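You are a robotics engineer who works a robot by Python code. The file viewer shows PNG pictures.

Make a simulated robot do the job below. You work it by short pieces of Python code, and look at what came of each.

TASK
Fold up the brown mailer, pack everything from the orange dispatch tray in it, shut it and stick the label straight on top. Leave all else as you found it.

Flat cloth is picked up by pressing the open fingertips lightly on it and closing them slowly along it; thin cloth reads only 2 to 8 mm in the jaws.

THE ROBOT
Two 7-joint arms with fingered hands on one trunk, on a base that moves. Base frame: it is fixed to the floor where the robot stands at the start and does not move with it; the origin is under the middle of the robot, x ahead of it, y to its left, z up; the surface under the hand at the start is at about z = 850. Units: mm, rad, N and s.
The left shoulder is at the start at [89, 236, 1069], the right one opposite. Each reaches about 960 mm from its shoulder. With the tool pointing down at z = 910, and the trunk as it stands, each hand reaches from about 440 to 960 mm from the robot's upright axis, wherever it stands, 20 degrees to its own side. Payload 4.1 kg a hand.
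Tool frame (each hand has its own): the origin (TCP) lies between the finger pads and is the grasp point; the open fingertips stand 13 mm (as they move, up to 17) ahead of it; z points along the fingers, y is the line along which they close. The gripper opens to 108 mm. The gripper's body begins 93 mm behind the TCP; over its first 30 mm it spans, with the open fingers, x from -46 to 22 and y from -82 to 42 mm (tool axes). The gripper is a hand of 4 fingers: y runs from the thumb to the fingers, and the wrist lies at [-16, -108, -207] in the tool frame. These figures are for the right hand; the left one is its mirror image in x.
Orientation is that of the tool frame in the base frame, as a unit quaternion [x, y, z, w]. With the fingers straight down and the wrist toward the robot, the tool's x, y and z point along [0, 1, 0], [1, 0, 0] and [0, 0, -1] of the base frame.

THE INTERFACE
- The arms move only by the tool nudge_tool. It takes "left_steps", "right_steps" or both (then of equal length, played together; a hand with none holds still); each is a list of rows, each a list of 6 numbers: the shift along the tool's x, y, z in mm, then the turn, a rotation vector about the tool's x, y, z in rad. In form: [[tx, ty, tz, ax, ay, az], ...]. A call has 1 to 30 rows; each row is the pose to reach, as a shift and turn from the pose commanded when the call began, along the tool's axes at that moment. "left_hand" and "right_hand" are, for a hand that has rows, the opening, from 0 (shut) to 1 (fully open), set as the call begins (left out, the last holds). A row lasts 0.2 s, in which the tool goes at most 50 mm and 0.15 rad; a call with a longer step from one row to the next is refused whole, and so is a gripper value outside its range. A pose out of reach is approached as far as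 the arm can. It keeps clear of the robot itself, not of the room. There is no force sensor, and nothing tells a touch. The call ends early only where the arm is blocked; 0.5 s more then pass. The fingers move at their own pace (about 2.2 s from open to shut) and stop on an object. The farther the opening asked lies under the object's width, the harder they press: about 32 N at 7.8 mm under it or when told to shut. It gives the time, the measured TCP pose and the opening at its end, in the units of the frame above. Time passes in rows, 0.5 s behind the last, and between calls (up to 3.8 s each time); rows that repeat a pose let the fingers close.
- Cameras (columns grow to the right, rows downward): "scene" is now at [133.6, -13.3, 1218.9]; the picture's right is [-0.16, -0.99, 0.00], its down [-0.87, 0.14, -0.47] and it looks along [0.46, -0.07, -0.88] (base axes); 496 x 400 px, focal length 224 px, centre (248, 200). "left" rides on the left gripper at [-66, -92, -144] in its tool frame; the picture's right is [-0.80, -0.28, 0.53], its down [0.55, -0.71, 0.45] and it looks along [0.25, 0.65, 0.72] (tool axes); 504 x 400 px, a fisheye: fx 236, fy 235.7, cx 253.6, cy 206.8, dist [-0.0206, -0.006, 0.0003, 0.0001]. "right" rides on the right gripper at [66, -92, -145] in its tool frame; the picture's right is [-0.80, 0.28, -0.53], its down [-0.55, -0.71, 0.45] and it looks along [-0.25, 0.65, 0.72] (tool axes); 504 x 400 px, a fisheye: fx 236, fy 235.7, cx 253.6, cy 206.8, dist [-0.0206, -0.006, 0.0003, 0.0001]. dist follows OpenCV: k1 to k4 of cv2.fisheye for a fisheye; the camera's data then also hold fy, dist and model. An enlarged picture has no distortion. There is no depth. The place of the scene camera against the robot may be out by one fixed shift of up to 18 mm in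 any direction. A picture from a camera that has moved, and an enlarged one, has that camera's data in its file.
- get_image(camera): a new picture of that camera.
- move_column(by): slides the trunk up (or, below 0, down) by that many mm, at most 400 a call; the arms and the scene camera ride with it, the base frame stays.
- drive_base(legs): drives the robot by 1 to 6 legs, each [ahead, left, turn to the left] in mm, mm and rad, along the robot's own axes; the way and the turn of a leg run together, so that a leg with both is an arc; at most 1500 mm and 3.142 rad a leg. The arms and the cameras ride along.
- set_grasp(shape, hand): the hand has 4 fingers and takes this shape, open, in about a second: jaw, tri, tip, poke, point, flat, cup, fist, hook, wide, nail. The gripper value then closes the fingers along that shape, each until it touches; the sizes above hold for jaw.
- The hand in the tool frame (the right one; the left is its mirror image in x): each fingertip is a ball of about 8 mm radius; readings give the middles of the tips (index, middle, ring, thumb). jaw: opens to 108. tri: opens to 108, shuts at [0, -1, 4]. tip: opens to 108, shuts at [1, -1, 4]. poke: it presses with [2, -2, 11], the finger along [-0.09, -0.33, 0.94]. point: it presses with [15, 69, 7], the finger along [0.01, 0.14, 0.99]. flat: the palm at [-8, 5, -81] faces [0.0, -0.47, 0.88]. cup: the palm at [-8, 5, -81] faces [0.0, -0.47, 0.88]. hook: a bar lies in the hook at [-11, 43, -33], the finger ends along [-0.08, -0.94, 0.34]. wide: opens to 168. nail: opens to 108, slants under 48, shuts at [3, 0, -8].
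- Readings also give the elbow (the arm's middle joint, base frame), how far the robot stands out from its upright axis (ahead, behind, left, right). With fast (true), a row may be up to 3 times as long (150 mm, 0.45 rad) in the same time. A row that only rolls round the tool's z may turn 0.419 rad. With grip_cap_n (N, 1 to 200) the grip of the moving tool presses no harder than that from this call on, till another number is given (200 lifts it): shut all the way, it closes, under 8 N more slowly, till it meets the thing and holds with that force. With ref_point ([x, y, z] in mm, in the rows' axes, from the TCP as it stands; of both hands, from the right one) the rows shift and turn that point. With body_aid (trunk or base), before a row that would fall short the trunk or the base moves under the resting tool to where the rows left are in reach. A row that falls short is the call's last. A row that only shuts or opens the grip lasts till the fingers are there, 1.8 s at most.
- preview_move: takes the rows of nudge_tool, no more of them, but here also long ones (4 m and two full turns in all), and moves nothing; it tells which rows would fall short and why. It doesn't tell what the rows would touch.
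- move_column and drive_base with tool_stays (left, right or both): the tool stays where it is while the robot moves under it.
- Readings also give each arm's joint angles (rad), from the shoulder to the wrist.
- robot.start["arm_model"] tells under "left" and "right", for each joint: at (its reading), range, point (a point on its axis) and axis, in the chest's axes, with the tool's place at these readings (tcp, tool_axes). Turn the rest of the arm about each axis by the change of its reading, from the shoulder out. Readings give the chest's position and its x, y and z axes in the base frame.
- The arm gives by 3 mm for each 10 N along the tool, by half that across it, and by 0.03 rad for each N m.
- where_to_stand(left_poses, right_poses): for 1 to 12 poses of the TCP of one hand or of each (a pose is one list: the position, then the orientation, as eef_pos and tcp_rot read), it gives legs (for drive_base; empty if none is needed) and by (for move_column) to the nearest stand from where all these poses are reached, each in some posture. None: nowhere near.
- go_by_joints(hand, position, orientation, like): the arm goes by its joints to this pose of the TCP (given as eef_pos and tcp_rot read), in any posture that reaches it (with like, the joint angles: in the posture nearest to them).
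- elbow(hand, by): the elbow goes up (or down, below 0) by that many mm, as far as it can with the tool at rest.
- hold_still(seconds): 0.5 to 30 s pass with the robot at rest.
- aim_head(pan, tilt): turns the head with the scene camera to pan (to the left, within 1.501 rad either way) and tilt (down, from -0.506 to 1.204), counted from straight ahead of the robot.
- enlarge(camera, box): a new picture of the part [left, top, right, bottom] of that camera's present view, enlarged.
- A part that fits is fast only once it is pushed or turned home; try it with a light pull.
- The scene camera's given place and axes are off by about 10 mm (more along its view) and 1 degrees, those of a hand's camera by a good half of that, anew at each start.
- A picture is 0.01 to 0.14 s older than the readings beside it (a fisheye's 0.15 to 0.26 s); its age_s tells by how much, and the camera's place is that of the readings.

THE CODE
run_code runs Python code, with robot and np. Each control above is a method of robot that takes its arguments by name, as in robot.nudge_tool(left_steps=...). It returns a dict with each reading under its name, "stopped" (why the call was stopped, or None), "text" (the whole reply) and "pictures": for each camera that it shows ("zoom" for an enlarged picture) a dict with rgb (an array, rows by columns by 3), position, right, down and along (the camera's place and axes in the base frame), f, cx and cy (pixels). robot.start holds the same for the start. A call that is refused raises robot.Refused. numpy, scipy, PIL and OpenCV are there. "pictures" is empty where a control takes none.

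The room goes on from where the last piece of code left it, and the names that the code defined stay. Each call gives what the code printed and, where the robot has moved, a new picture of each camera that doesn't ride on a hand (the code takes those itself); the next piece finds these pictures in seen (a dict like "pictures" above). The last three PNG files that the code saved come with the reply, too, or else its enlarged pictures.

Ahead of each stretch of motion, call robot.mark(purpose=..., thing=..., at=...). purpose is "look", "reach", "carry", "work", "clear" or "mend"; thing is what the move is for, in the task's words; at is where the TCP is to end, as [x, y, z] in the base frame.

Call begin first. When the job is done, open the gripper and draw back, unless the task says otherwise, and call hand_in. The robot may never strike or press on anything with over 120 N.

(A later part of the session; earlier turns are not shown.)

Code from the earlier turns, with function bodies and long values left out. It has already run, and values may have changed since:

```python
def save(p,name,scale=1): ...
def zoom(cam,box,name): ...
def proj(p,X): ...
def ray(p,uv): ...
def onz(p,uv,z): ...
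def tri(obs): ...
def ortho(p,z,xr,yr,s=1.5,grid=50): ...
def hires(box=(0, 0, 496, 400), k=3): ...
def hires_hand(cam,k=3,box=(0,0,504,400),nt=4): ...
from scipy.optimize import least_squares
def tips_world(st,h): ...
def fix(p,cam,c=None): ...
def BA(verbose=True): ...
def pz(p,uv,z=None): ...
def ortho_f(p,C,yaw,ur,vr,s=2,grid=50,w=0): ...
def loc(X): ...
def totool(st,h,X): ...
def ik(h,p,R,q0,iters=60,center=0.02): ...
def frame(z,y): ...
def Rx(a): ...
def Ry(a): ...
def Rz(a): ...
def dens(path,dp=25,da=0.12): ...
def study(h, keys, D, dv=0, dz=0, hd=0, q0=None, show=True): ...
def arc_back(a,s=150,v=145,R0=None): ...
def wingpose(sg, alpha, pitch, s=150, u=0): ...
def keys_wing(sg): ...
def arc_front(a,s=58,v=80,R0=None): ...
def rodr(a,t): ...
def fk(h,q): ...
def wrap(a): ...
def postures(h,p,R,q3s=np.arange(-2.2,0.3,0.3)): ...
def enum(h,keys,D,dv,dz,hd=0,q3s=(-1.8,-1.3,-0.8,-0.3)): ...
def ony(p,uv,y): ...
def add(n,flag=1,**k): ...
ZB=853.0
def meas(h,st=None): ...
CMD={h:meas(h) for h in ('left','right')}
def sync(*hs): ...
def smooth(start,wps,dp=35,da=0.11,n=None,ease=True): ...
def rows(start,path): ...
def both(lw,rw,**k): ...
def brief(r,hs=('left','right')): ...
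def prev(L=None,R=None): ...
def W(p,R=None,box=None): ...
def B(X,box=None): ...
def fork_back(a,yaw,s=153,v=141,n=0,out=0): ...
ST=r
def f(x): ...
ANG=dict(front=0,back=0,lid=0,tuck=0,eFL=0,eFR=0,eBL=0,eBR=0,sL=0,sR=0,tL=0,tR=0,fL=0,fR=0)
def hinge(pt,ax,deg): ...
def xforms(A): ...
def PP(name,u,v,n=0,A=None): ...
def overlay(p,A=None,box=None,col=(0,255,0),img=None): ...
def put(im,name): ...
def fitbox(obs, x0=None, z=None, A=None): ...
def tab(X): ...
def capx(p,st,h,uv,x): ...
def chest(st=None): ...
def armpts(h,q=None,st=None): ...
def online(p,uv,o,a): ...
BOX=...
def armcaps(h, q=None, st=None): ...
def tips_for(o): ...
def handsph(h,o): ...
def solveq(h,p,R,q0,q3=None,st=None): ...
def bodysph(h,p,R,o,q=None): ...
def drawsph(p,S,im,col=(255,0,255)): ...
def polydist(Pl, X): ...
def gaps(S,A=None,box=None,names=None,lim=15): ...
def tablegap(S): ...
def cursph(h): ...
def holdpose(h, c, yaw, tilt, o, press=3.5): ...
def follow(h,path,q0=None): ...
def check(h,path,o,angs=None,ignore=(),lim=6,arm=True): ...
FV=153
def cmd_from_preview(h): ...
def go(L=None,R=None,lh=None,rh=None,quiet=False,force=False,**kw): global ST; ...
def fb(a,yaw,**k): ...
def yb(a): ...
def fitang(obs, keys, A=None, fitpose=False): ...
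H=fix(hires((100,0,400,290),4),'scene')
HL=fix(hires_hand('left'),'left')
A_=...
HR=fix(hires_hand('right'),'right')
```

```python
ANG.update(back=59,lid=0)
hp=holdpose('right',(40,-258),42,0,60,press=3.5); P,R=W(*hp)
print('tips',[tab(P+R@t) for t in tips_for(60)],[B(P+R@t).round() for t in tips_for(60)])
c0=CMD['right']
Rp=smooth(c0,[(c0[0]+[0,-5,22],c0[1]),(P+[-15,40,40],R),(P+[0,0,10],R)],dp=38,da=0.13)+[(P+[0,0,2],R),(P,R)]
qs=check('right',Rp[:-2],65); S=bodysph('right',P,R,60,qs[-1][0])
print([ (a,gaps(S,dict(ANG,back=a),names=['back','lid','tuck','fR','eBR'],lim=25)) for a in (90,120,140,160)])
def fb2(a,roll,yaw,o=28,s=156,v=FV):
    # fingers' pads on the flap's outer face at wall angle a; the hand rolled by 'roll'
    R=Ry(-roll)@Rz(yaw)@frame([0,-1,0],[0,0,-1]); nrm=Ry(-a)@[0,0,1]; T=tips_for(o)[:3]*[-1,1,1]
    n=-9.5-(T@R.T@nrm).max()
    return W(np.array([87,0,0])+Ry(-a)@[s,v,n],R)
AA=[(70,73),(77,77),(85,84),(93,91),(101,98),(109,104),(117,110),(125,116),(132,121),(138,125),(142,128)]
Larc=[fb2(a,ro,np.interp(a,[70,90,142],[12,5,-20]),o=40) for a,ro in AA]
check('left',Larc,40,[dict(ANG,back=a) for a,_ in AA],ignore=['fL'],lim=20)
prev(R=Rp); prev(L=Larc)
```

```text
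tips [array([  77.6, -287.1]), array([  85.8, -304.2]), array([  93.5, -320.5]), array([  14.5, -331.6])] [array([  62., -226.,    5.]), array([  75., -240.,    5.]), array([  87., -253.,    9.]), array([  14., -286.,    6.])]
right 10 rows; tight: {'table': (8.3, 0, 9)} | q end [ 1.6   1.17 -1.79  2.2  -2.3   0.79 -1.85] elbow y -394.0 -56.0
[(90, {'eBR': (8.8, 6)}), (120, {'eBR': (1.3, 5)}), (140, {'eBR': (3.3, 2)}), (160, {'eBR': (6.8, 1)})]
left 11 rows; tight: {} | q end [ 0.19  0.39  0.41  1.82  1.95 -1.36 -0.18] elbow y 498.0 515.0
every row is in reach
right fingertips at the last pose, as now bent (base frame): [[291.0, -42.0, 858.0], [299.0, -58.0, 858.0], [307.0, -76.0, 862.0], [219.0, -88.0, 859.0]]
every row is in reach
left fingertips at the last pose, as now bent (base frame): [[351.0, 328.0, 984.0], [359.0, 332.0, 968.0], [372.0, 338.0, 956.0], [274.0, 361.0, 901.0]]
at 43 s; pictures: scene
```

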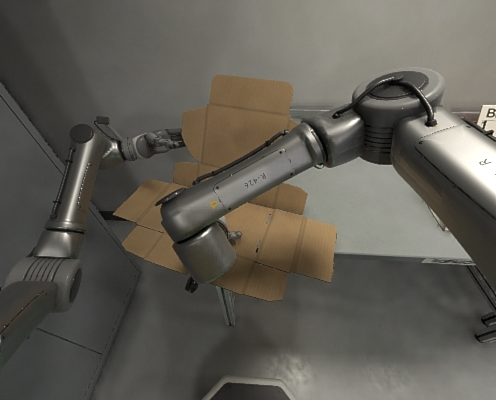

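```python
hp=holdpose('right',(36,-263),36,0,58,press=3.0); P,R=W(*hp)
print('tips',[tab(P+R@t) for t in tips_for(58)],[B(P+R@t).round() for t in tips_for(58)])
Rp=smooth(c0,[(c0[0]+[0,-5,22],c0[1]),(P+[-15,40,40],R),(P+[0,0,10],R)],dp=38,da=0.13)+[(P+[0,0,2],R),(P,R)]
robot.mark(purpose='reach',thing='brown mailer (hold its right wing)',at=P.tolist())
r=go(R=Rp,rh=58/108)
robot.mark(purpose='work',thing="brown mailer's back wall",at=Larc[-1][0].tolist())
r=go(Larc,lh=40/108)
ANG['back']=141
H=fix(hires((80,60,380,330),4),'scene'); put(overlay(H),'s.png')
HR=fix(hires_hand('right'),'right'); put(overlay(HR),'hr.png')
```

```text
tips [array([  73.8, -294.4]), array([  80.1, -312.3]), array([  86.1, -329.3]), array([   8.3, -331.2])] [array([  61., -234.,    6.]), array([  72., -249.,    6.]), array([  82., -264.,   10.]), array([   8., -288.,    7.])]
t 45.9 chest z 1159.2
left tcp [ 475.5  292.4 1003.1] dev [-2.1  1.6  0.9] rot dev [0.    0.005 0.   ] open 97.3 q [ 0.6   0.52  0.11  1.41  1.83 -1.26  0.88] elb [ 89. 505. 910.]
right tcp [250.2 -70.6 866. ] dev [-0.1  0.2  3.2] rot dev [0.002 0.001 0.006] open 57.7 q [ 1.28  1.19 -1.4   2.24 -2.3   1.04 -1.92] elb [  82. -424. 1191.]
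t 48.5 chest z 1157.6
left tcp [310.4 348.1 942.2] dev [-1.7  0.   1.6] rot dev [-0.003  0.001  0.003] open 39.5 q [ 0.19  0.38  0.43  1.84  1.95 -1.36 -0.16] elb [-59. 497. 821.]
right tcp [250.7 -70.7 866.7] dev [0.4 0.1 3.9] rot dev [ 0.001 -0.001  0.003] open 57.9 q [ 1.28  1.19 -1.4   2.24 -2.3   1.04 -1.92] elb [  82. -420. 1189.]
at 48 s; pictures: scene, s.png, hr.png
```

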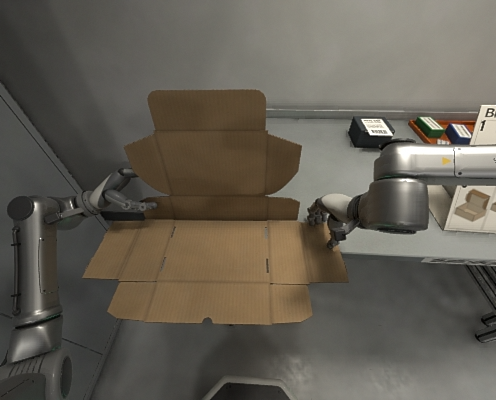

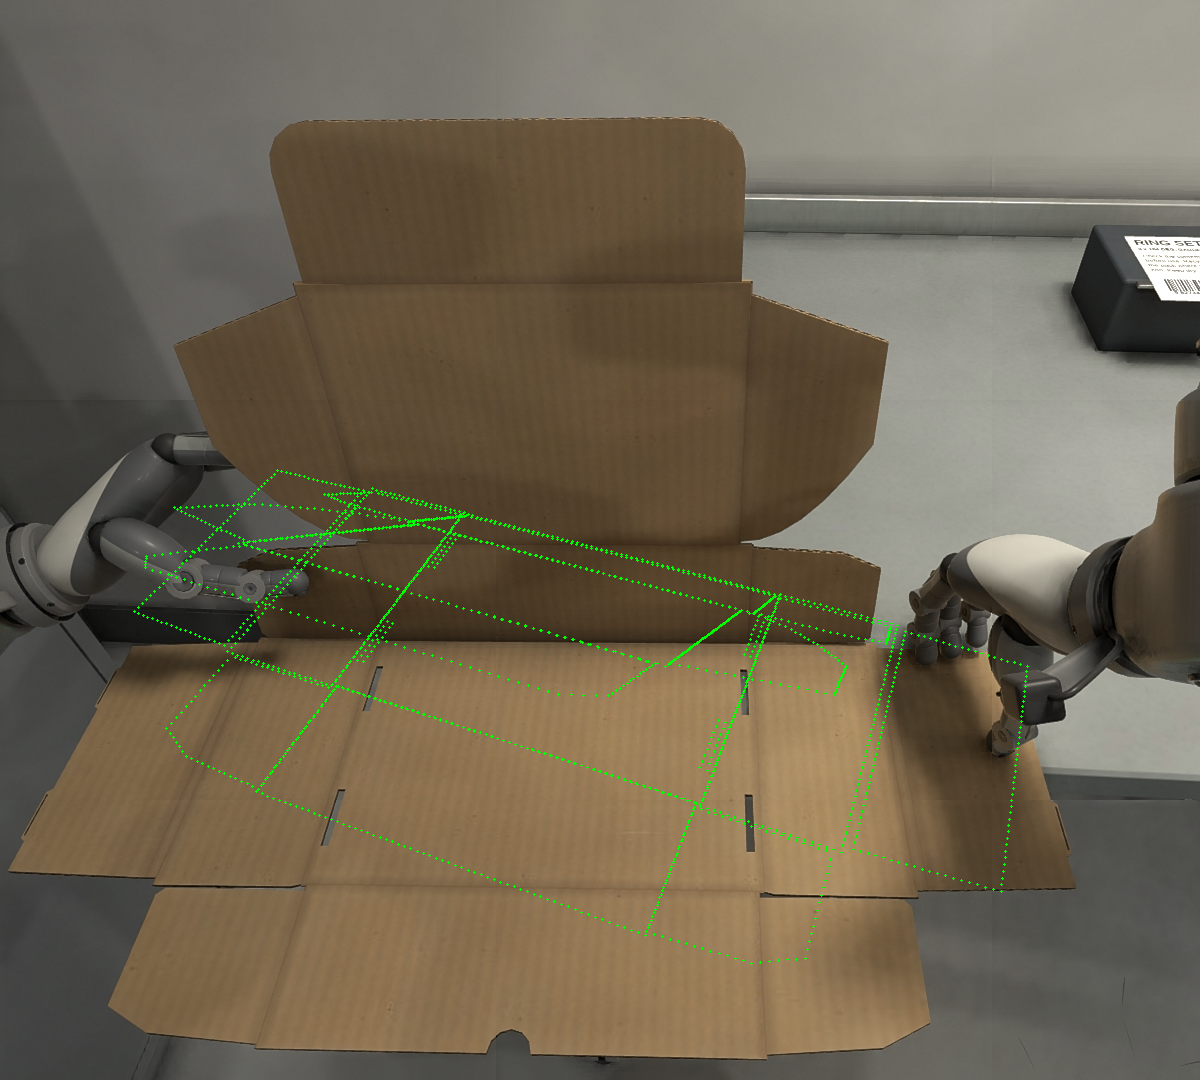

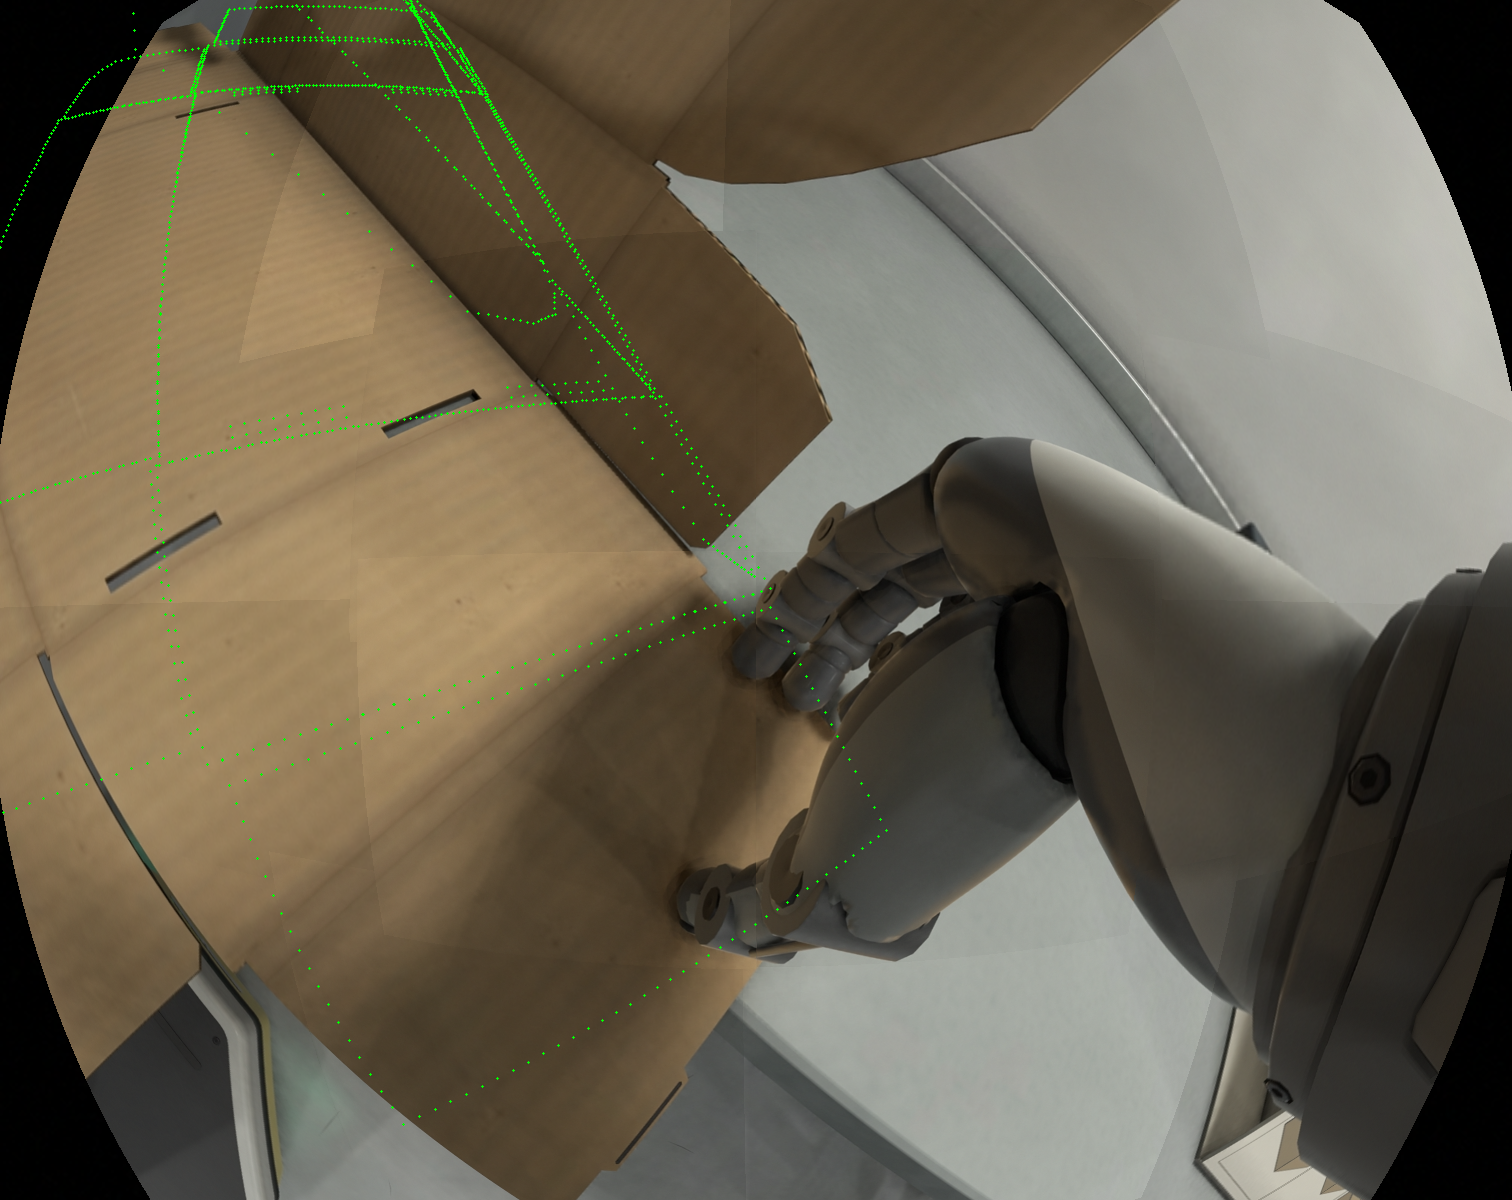

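```python
ANG.update(back=100,lid=-10)
BOX=[np.array([230,190,ZB]),-2]
obs=[(H,'base',(46,-122),(745,692)),(H,'base',(-46,-122),(750,823)),(H,'base',(46,122),(373,689)),(H,'base',(-46,122),(333,817)),(H,'tR',(-81,-299),(1076,888)),(H,'tL',(-81,299),(9,871)),
(H,'eBR',(151.5,-207.5),(880,567)),(H,'back',(169,-125),(753,543)),(H,'lid',(339,-117),(752,281)),(H,'lid',(339,117),(294,282)),(H,'fR',(306.5,-190.5),(888,343)),(H,'fL',(306.5,190.5),(174,346)),
(HR,'base',(46,-122),(431,413)),(HR,'base',(-46,-122),(164,551)),(HR,'eBR',(151.5,-207.5),(832,419)),(HR,'fR',(243,-190.5),(1032,129))]
ANG,BOX=fitang(obs,['back','lid','fL'],fitpose=True)
for n,X in dict(centre=[0,0,0],backL=[87,128,0],backR=[87,-128,0]).items(): print(n,tab(W(X)))
print(gaps(cursph('left'),lim=10),[B(t).round() for t in tips_world(ST,'left')],[B(t).round() for t in tips_world(ST,'right')])
HL=fix(hires_hand('left'),'left'); put(overlay(HL),'hl.png'); put(overlay(H),'s.png')
```

```text
{'back': np.float64(80.5), 'lid': np.float64(3.1), 'fL': np.float64(3.2)} [214.5 191.5 853. ] -0.2 res [-2. -1. -2. -1. -2. -2. -1. -1. -2. -3. -5. -3. -1.  0. -2.  1. -1.  2. -0.  1. -1. -1. -2. -2.  2.  3.  2.  6. -1.  3. -6.  8.]
centre [ -5.6 -54.8]
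backL [76.1 76.7]
backR [  86.6 -179.1]
{'fL': (-2.4, 0)} [array([110., 144., 112.]), array([122., 147.,  97.]), array([134., 154.,  87.]), array([ 75., 162.,  70.])] [array([  69., -242.,   10.]), array([  75., -260.,    9.]), array([  82., -277.,   14.]), array([   4., -277.,   10.])]
at 48 s; pictures: hl.png, s.png
```

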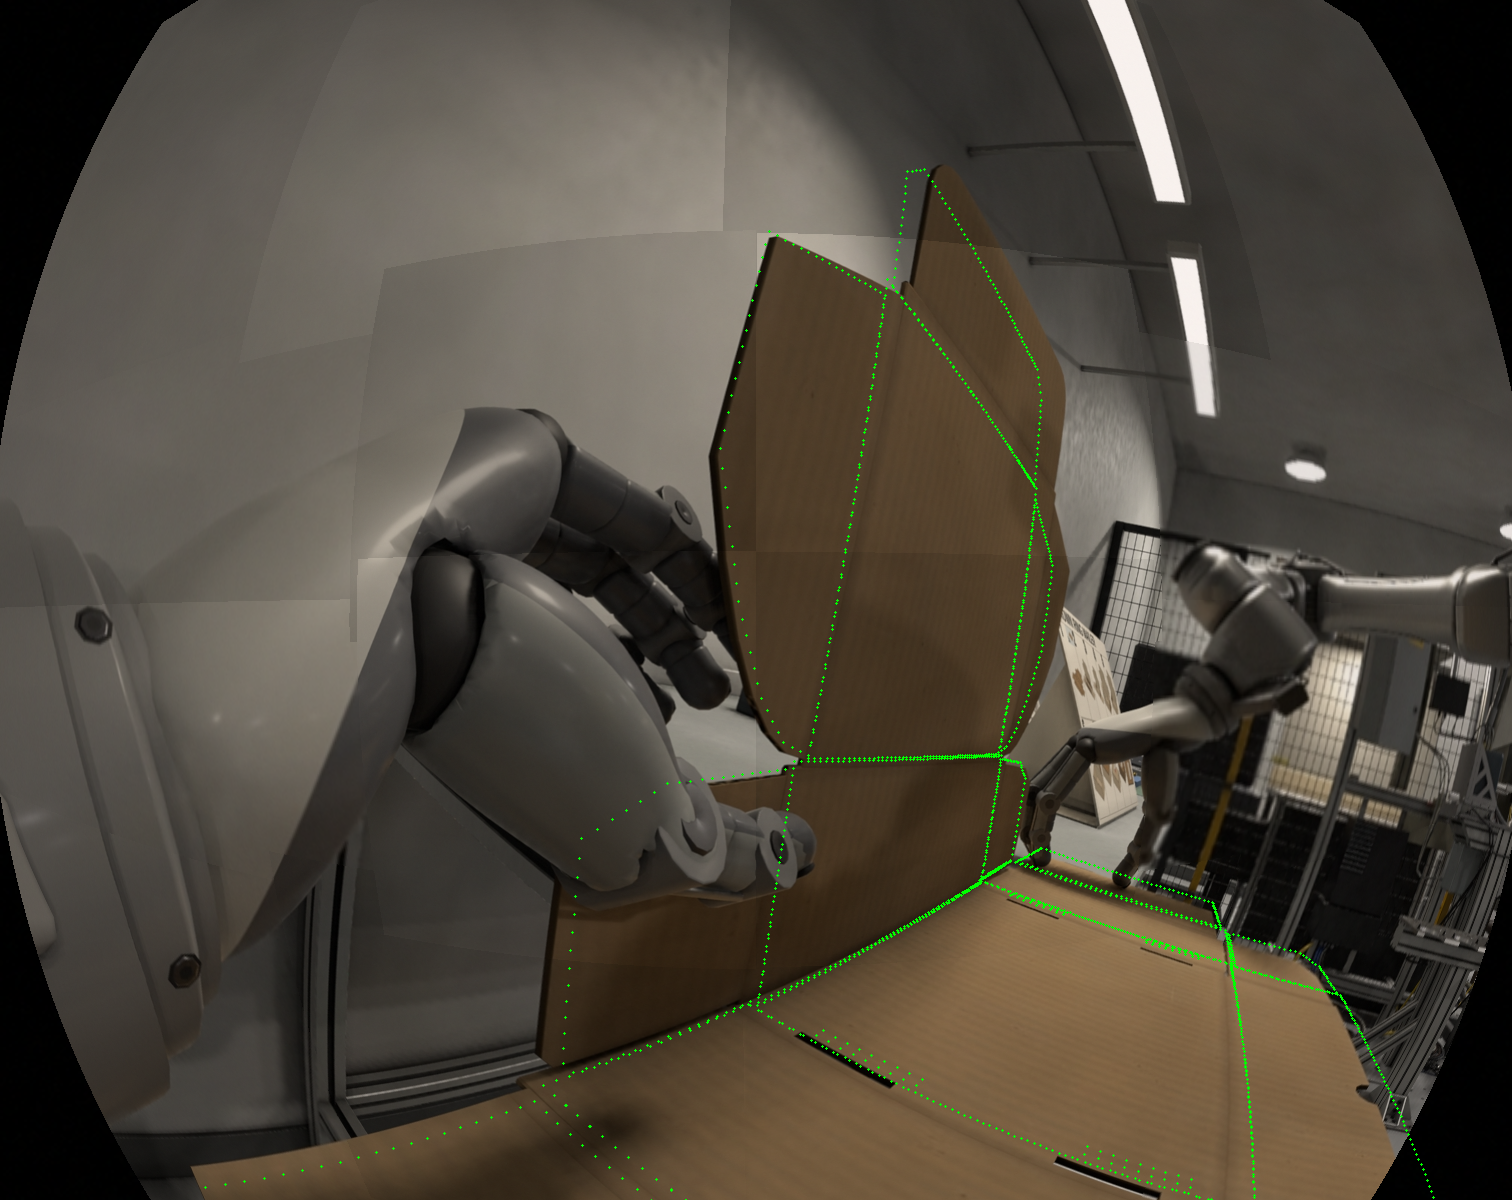

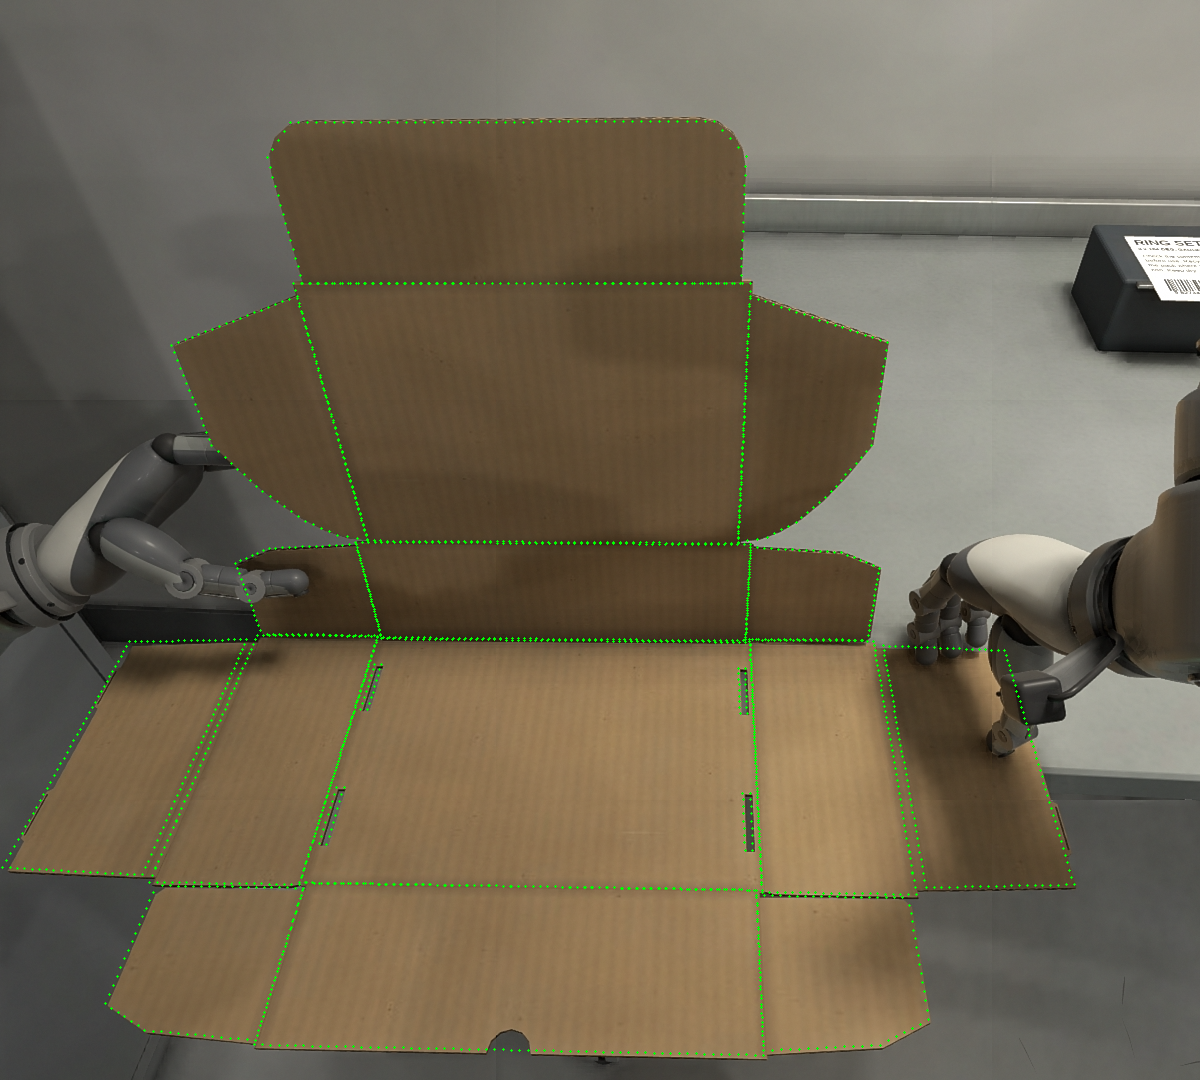

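```python
def thumb_on(panel,uv,A,R,o,h='left',side=1,box=None,tip=3,off=0):
    # pose with fingertip 'tip' touching the panel's inner (side=1) or outer (-1) face
    T=xforms(A)[panel]; t=tips_for(o)[tip]*([-1,1,1] if h=='left' else 1)
    c=(T@[uv[0],uv[1],(9+off) if side>0 else (-10-off),1])[:3]
    return W(c-R@t,R,box)
piv=tips_world(ST,'right')[[0,1,3]].T@[0.3,0.3,0.4]; piv[2]=ZB
def pivbox(d): return [piv+Rz(d)@(BOX[0]-piv),BOX[1]+d]
Rt=Ry(-80)@Rz(-12)@frame([0,-1,0],[0,0,-1])
A57=dict(ANG,back=57,lid=0,fL=0); A52=dict(A57,back=52)
w1=thumb_on('eBL',(87+75,160),dict(A57,back=66),Ry(-100)@Rz(-8)@frame([0,-1,0],[0,0,-1]),40,off=14)
w2=thumb_on('eBL',(87+42,150),A57,Rt,40,off=3)
Lp=smooth(CMD['left'],[w1,w2],dp=20)
Lq=[thumb_on('eBL',(87+44,150),A52,Rt,40,box=pivbox(d)) for d in (-1,-3.5,-6.5,-9.5,-12.5,-15.5,-18,-19.5)]
check('left',Lp[-2:],40,[A57]*2,lim=15)
B0=BOX; BOX=pivbox(-19.5); print(BOX,tab(BOX[0])); check('left',Lq[-1:],40,[A52],lim=15); BOX=B0
print(len(Lp)); prev(L=Lp+Lq)
```

```text
left 2 rows; tight: {'eBL': (3.0, 36, 1)} | q end [ 0.11  0.52  0.17  1.98  1.46 -1.12  0.83] elbow y 534.0 539.0
[array([304.348, 191.188, 853.   ]), np.float64(-19.695042048095033)] [ 84.2 -51.1]
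left 1 rows; tight: {'eBL': (-0.0, 36, 0)} | q end [ 0.68  0.5   0.03  1.15  1.67 -1.37  0.39] elbow y 488.0 488.0
10
every row is in reach
left fingertips at the last pose, as now bent (base frame): [[506.0, 275.0, 895.0], [505.0, 280.0, 876.0], [506.0, 288.0, 861.0], [453.0, 298.0, 894.0]]
at 48 s; pictures: scene
```

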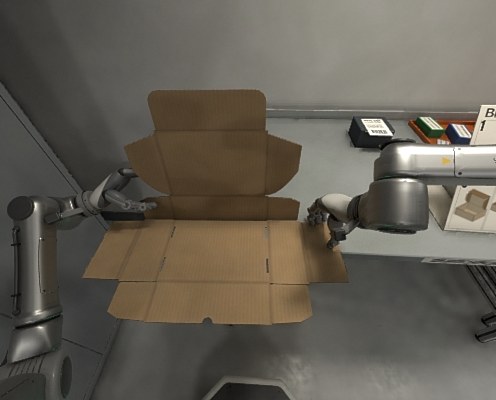

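```python
robot.mark(purpose='mend',thing='brown mailer',at=Lq[-1][0].tolist())
c0=CMD['right']
Rp=[c0]*(len(Lp)-1)+[(c0[0]+[0,0,1.6],c0[1])]+[(c0[0]+[5*(i+1)/len(Lq),0,1.6],c0[1]) for i in range(len(Lq))]
r=go(Lp+Lq,Rp)
BOX=pivbox(-19.5); ANG=dict(A52)
H=fix(hires((80,50,380,330),4),'scene'); put(overlay(H),'s.png')
HR=fix(hires_hand('right'),'right'); put(overlay(HR),'hr.png')
```

```text
t 53.3 chest z 1156.4
left tcp [480.  291.7 892.6] dev [-1.8  2.1  1.7] rot dev [-0.004  0.008  0.   ] open 39.2 q [ 0.66  0.49  0.05  1.2   1.66 -1.39  0.42] elb [109. 489. 920.]
right tcp [256.8 -71.2 865.6] dev [ 1.5 -0.4  1.2] rot dev [ 0.001 -0.003  0.001] open 58.4 q [ 1.29  1.19 -1.4   2.23 -2.3   1.04 -1.92] elb [  80. -426. 1187.]
at 53 s; pictures: scene, s.png, hr.png
```

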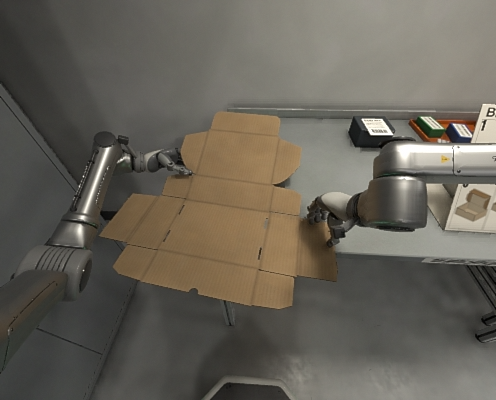

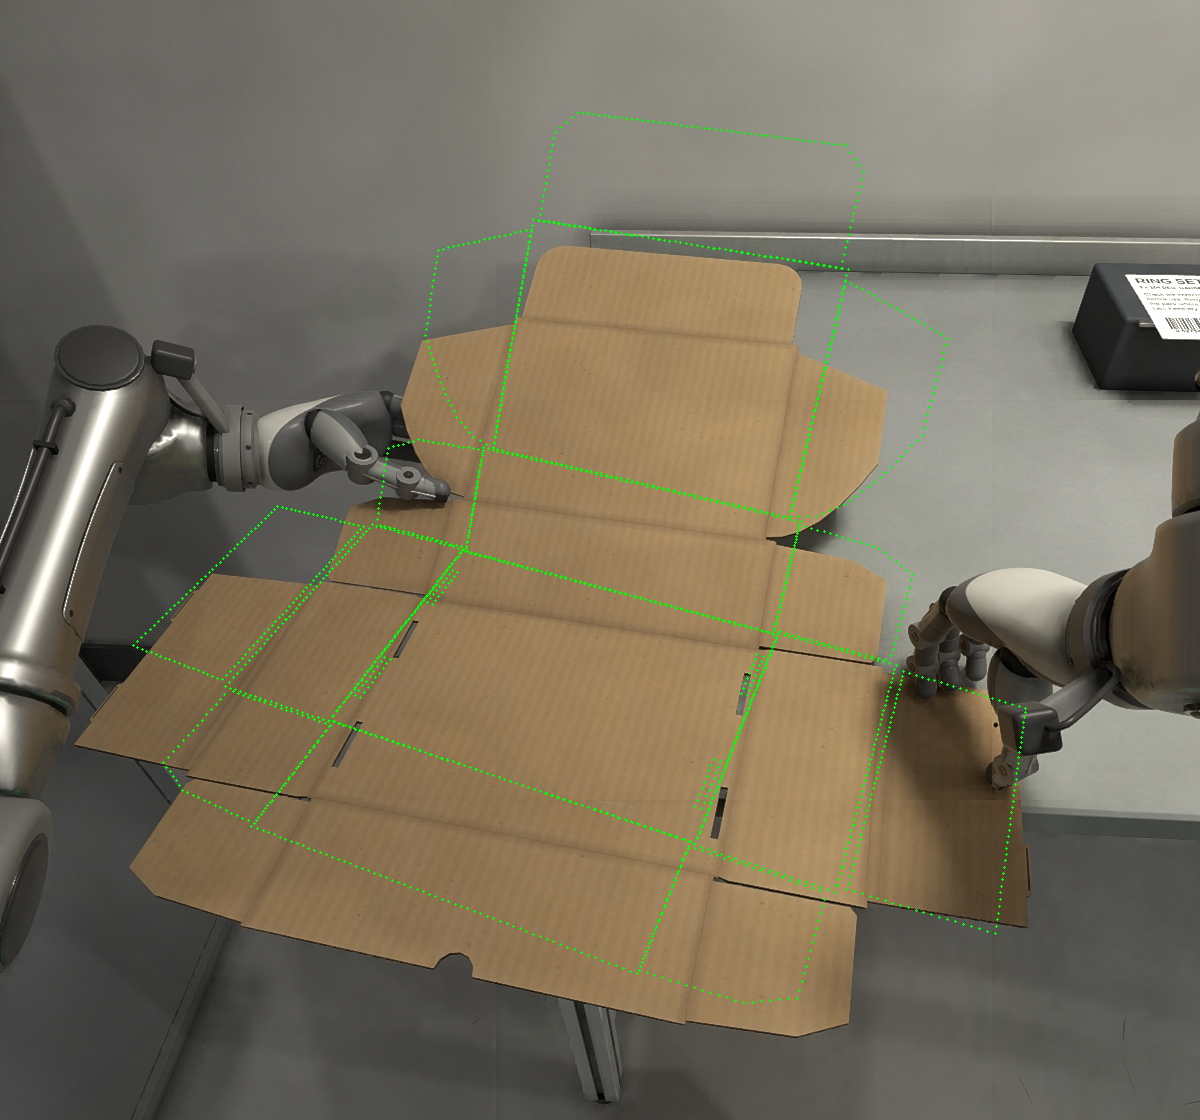

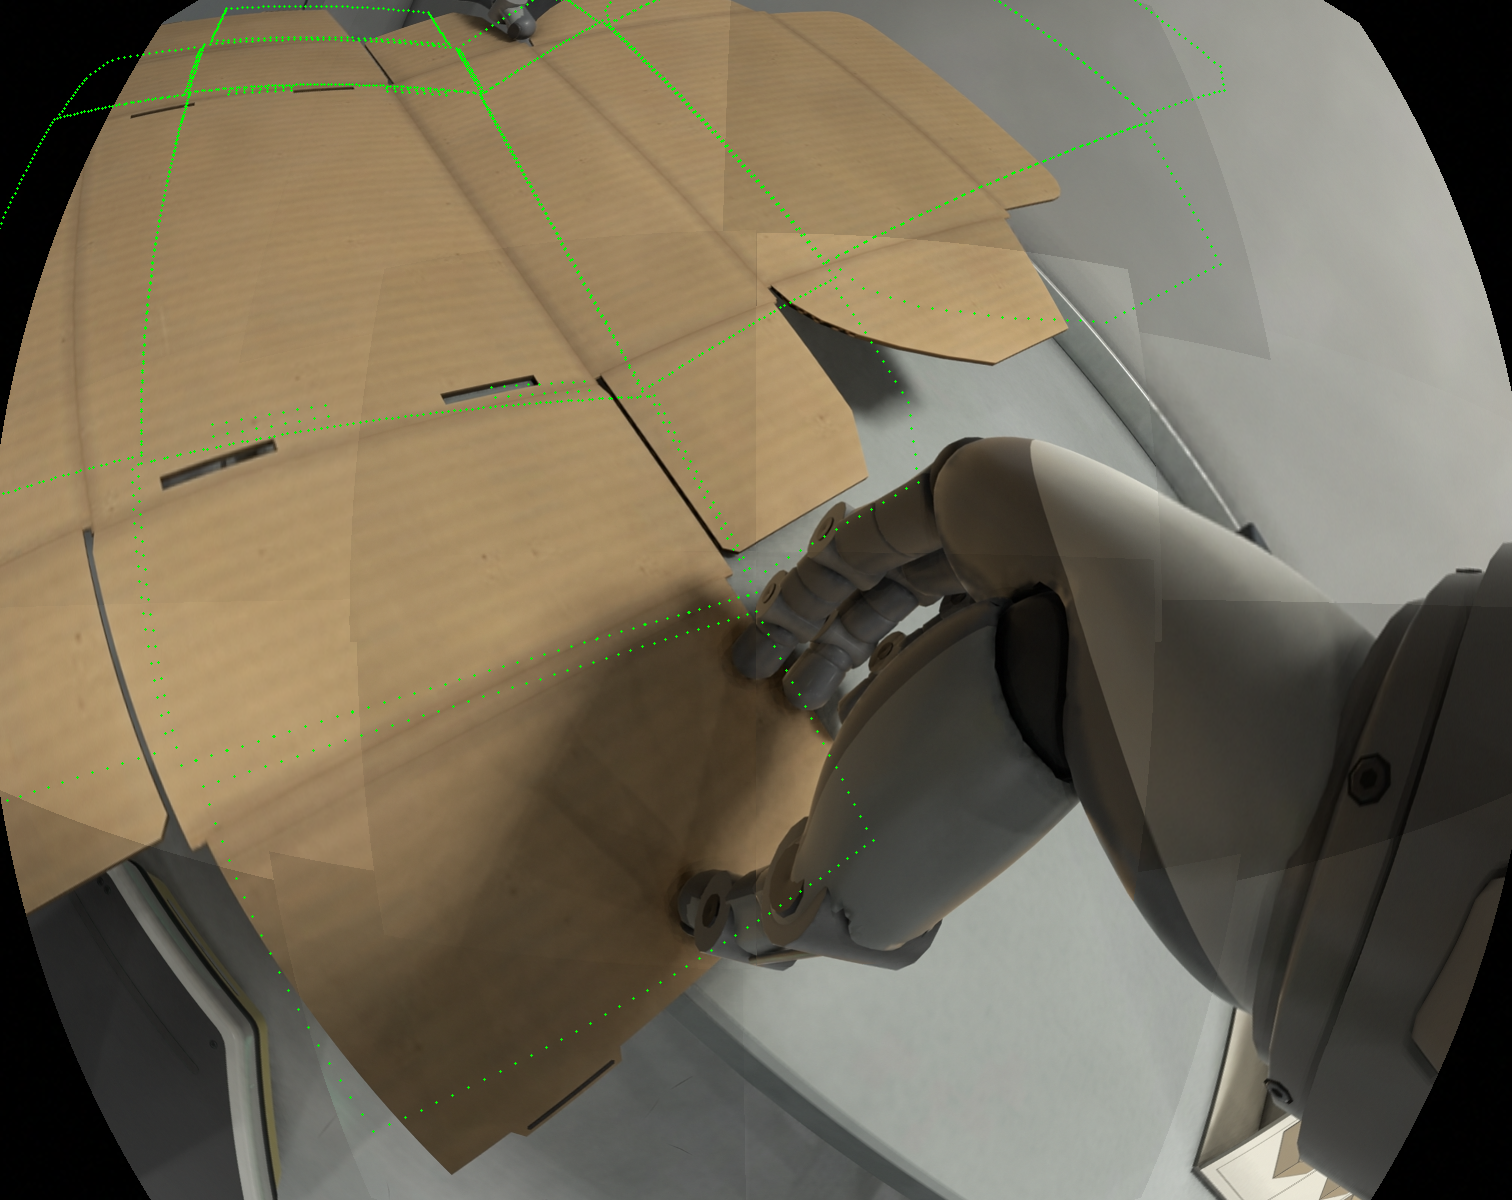

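```python
ANG.update(back=25); BOX=[np.array([270,190,ZB]),-12]
obs=[(H,'base',(46,-122),(743,694)),(H,'base',(-46,-122),(719,813)),(H,'base',(46,122),(406,639)),(H,'base',(-46,122),(347,744)),(H,'tR',(-81,-299),(1028,927)),(H,'tL',(-81,299),(76,744)),
(H,'eBR',(151.5,-207.5),(884,577)),(H,'back',(169,-125),(776,541)),(H,'lid',(339,-117),(798,346)),(H,'lid',(339,117),(521,318)),(H,'fR',(306.5,-190.5),(887,391)),(H,'fL',(306.5,190.5),(422,341)),
(HR,'base',(46,-122),(490,390)),(HR,'base',(-46,-122),(219,465)),(HR,'eBR',(151.5,-207.5),(867,476)),(HR,'fR',(243,-190.5),(994,364)),(HR,'fR',(306.5,-190.5),(1068,327))]
ANG,BOX=fitang(obs,['back','lid'],fitpose=True)
print(tab(BOX[0])); print(gaps(cursph('left'),lim=20),[B(t).round() for t in tips_world(ST,'left')],[B(t).round() for t in tips_world(ST,'right')])
HL=fix(hires_hand('left'),'left'); put(overlay(HL),'hl.png')
z=zoom('scene',[150,130,230,195],'z2.png')
```

```text
{'back': np.float64(26.0), 'lid': np.float64(-2.5)} [268.7 196.8 853. ] -11.22 res [-0.  0. -1.  0. -1. -0. -1.  0. -2.  1. -5. -2.  2.  3. -2.  1. -1.  0. -5. -0. -0.  0.  1.  0.  2.  1.  1.  1.  3.  1.  1. -0.  0.  2.]
[ 48.4 -47.1]
{'back': (2.9, 36), 'lid': (7.8, 0), 'eBL': (-1.3, 36), 'fL': (-3.6, 36)} [array([215., 125.,  42.]), array([213., 128.,  24.]), array([212., 136.,   9.]), array([161., 135.,  42.])] [array([  68., -240.,    9.]), array([  79., -256.,    8.]), array([  87., -271.,   13.]), array([   9., -287.,   10.])]
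at 53 s; pictures: hl.png, z2.png
```

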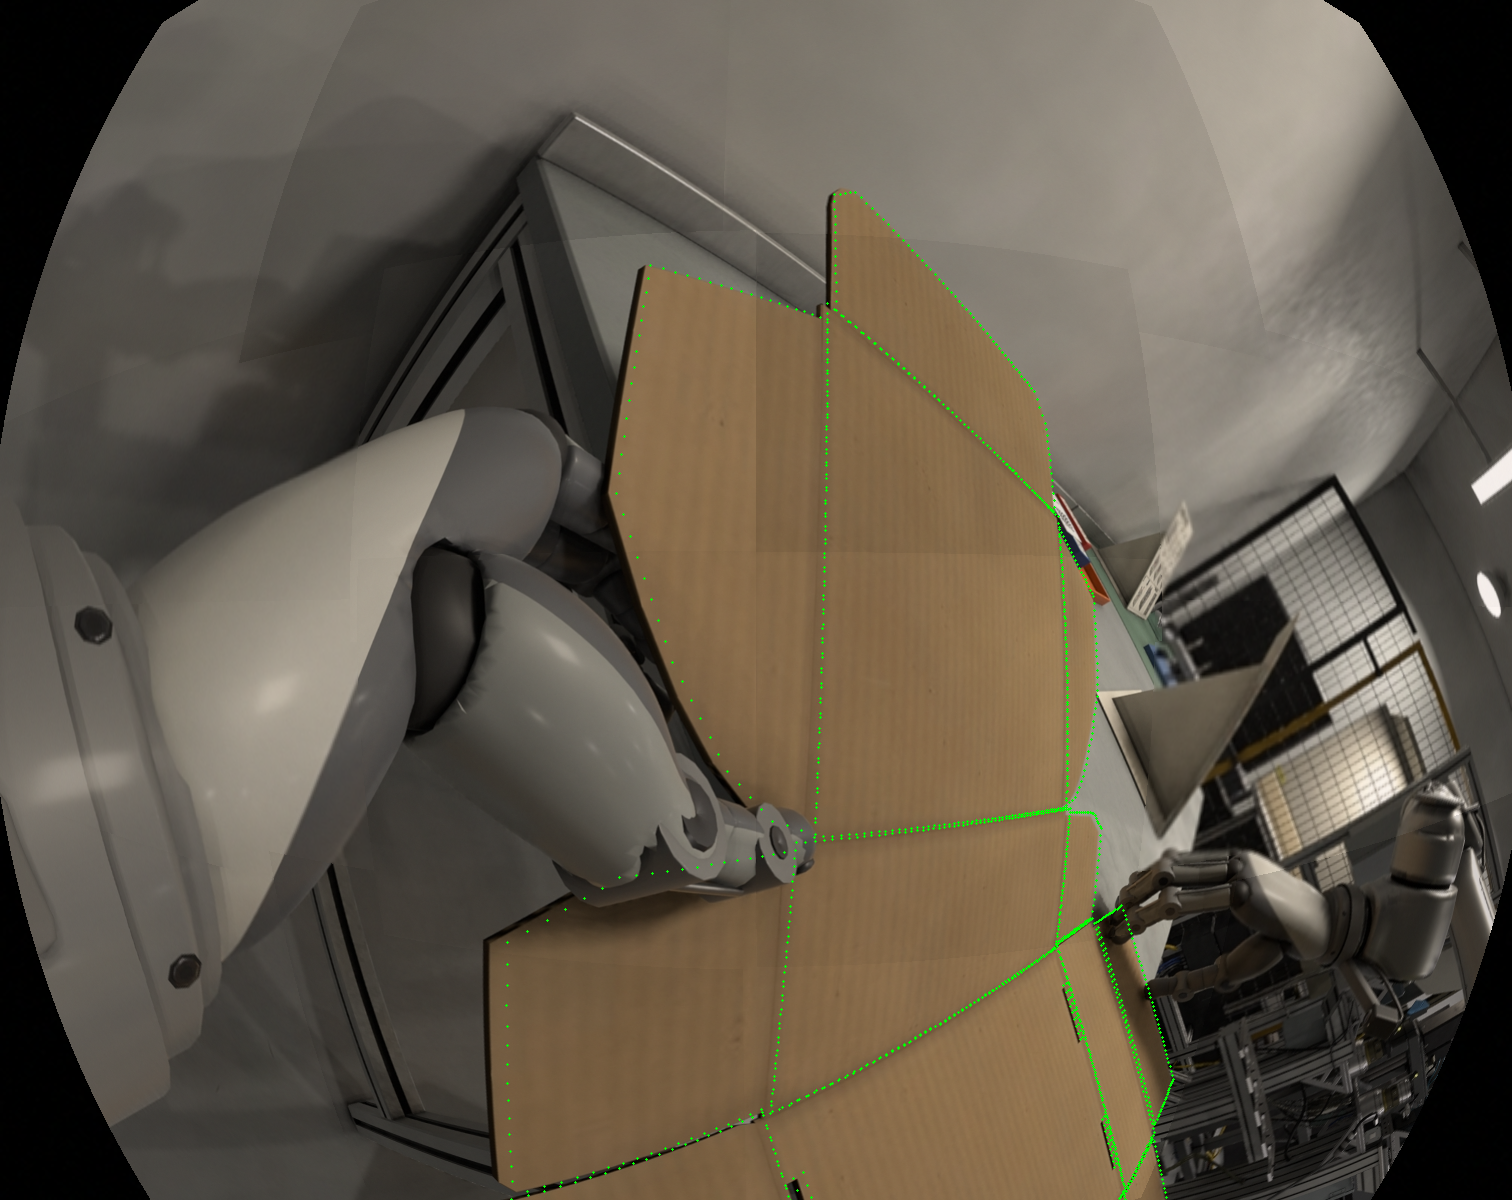

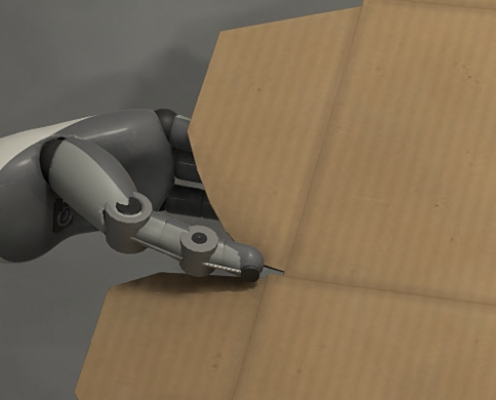

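```python
Lp=smooth(CMD['left'],[fb2(30,66,-8,o=40,s=135,v=145),fb2(38,50,8,o=40)],dp=20)
c0=CMD['right']; Rp=smooth(c0,[(c0[0]+[0,0,-9.5],c0[1])],n=len(Lp))
print(len(Lp),[gaps(bodysph('left',*p,40),dict(ANG,back=a,lid=0),lim=3) for p,a in zip(Lp,np.linspace(28,42,len(Lp)))])
robot.mark(purpose='reach',thing="brown mailer's lid flap",at=Lp[-1][0].tolist())
r=go(Lp,Rp); print(r['right_fingertips'])
ANG.update(back=45,lid=0)
H=fix(hires((80,50,380,330),4),'scene'); put(overlay(H),'s.png')
HL=fix(hires_hand('left'),'left'); put(overlay(HL),'hl.png')
```

```text
8 [{'fL': (-4.2, 36)}, {'fL': (2.8, 36)}, {}, {}, {}, {}, {}, {}]
t 56.0 chest z 1157.6
left tcp [494.7 309.2 962.5] dev [-0.5  1.3  1.4] rot dev [0.001 0.005 0.   ] open 40.2 q [ 0.61  0.55  0.06  1.44  1.58 -1.32  1.29] elb [ 88. 516. 916.]
right tcp [256.9 -70.8 865.5] dev [ 1.6 -0.  10.6] rot dev [-0.    -0.002  0.006] open 58.1 q [ 1.28  1.19 -1.4   2.22 -2.29  1.03 -1.93] elb [  79. -424. 1186.]
[[9.2, 36.7, 4.3], [-10.3, 35.4, 4.3], [-27.4, 38.2, -0.5], [-3.3, -36.8, 2.4]]
at 56 s; pictures: scene, s.png, hl.png
```

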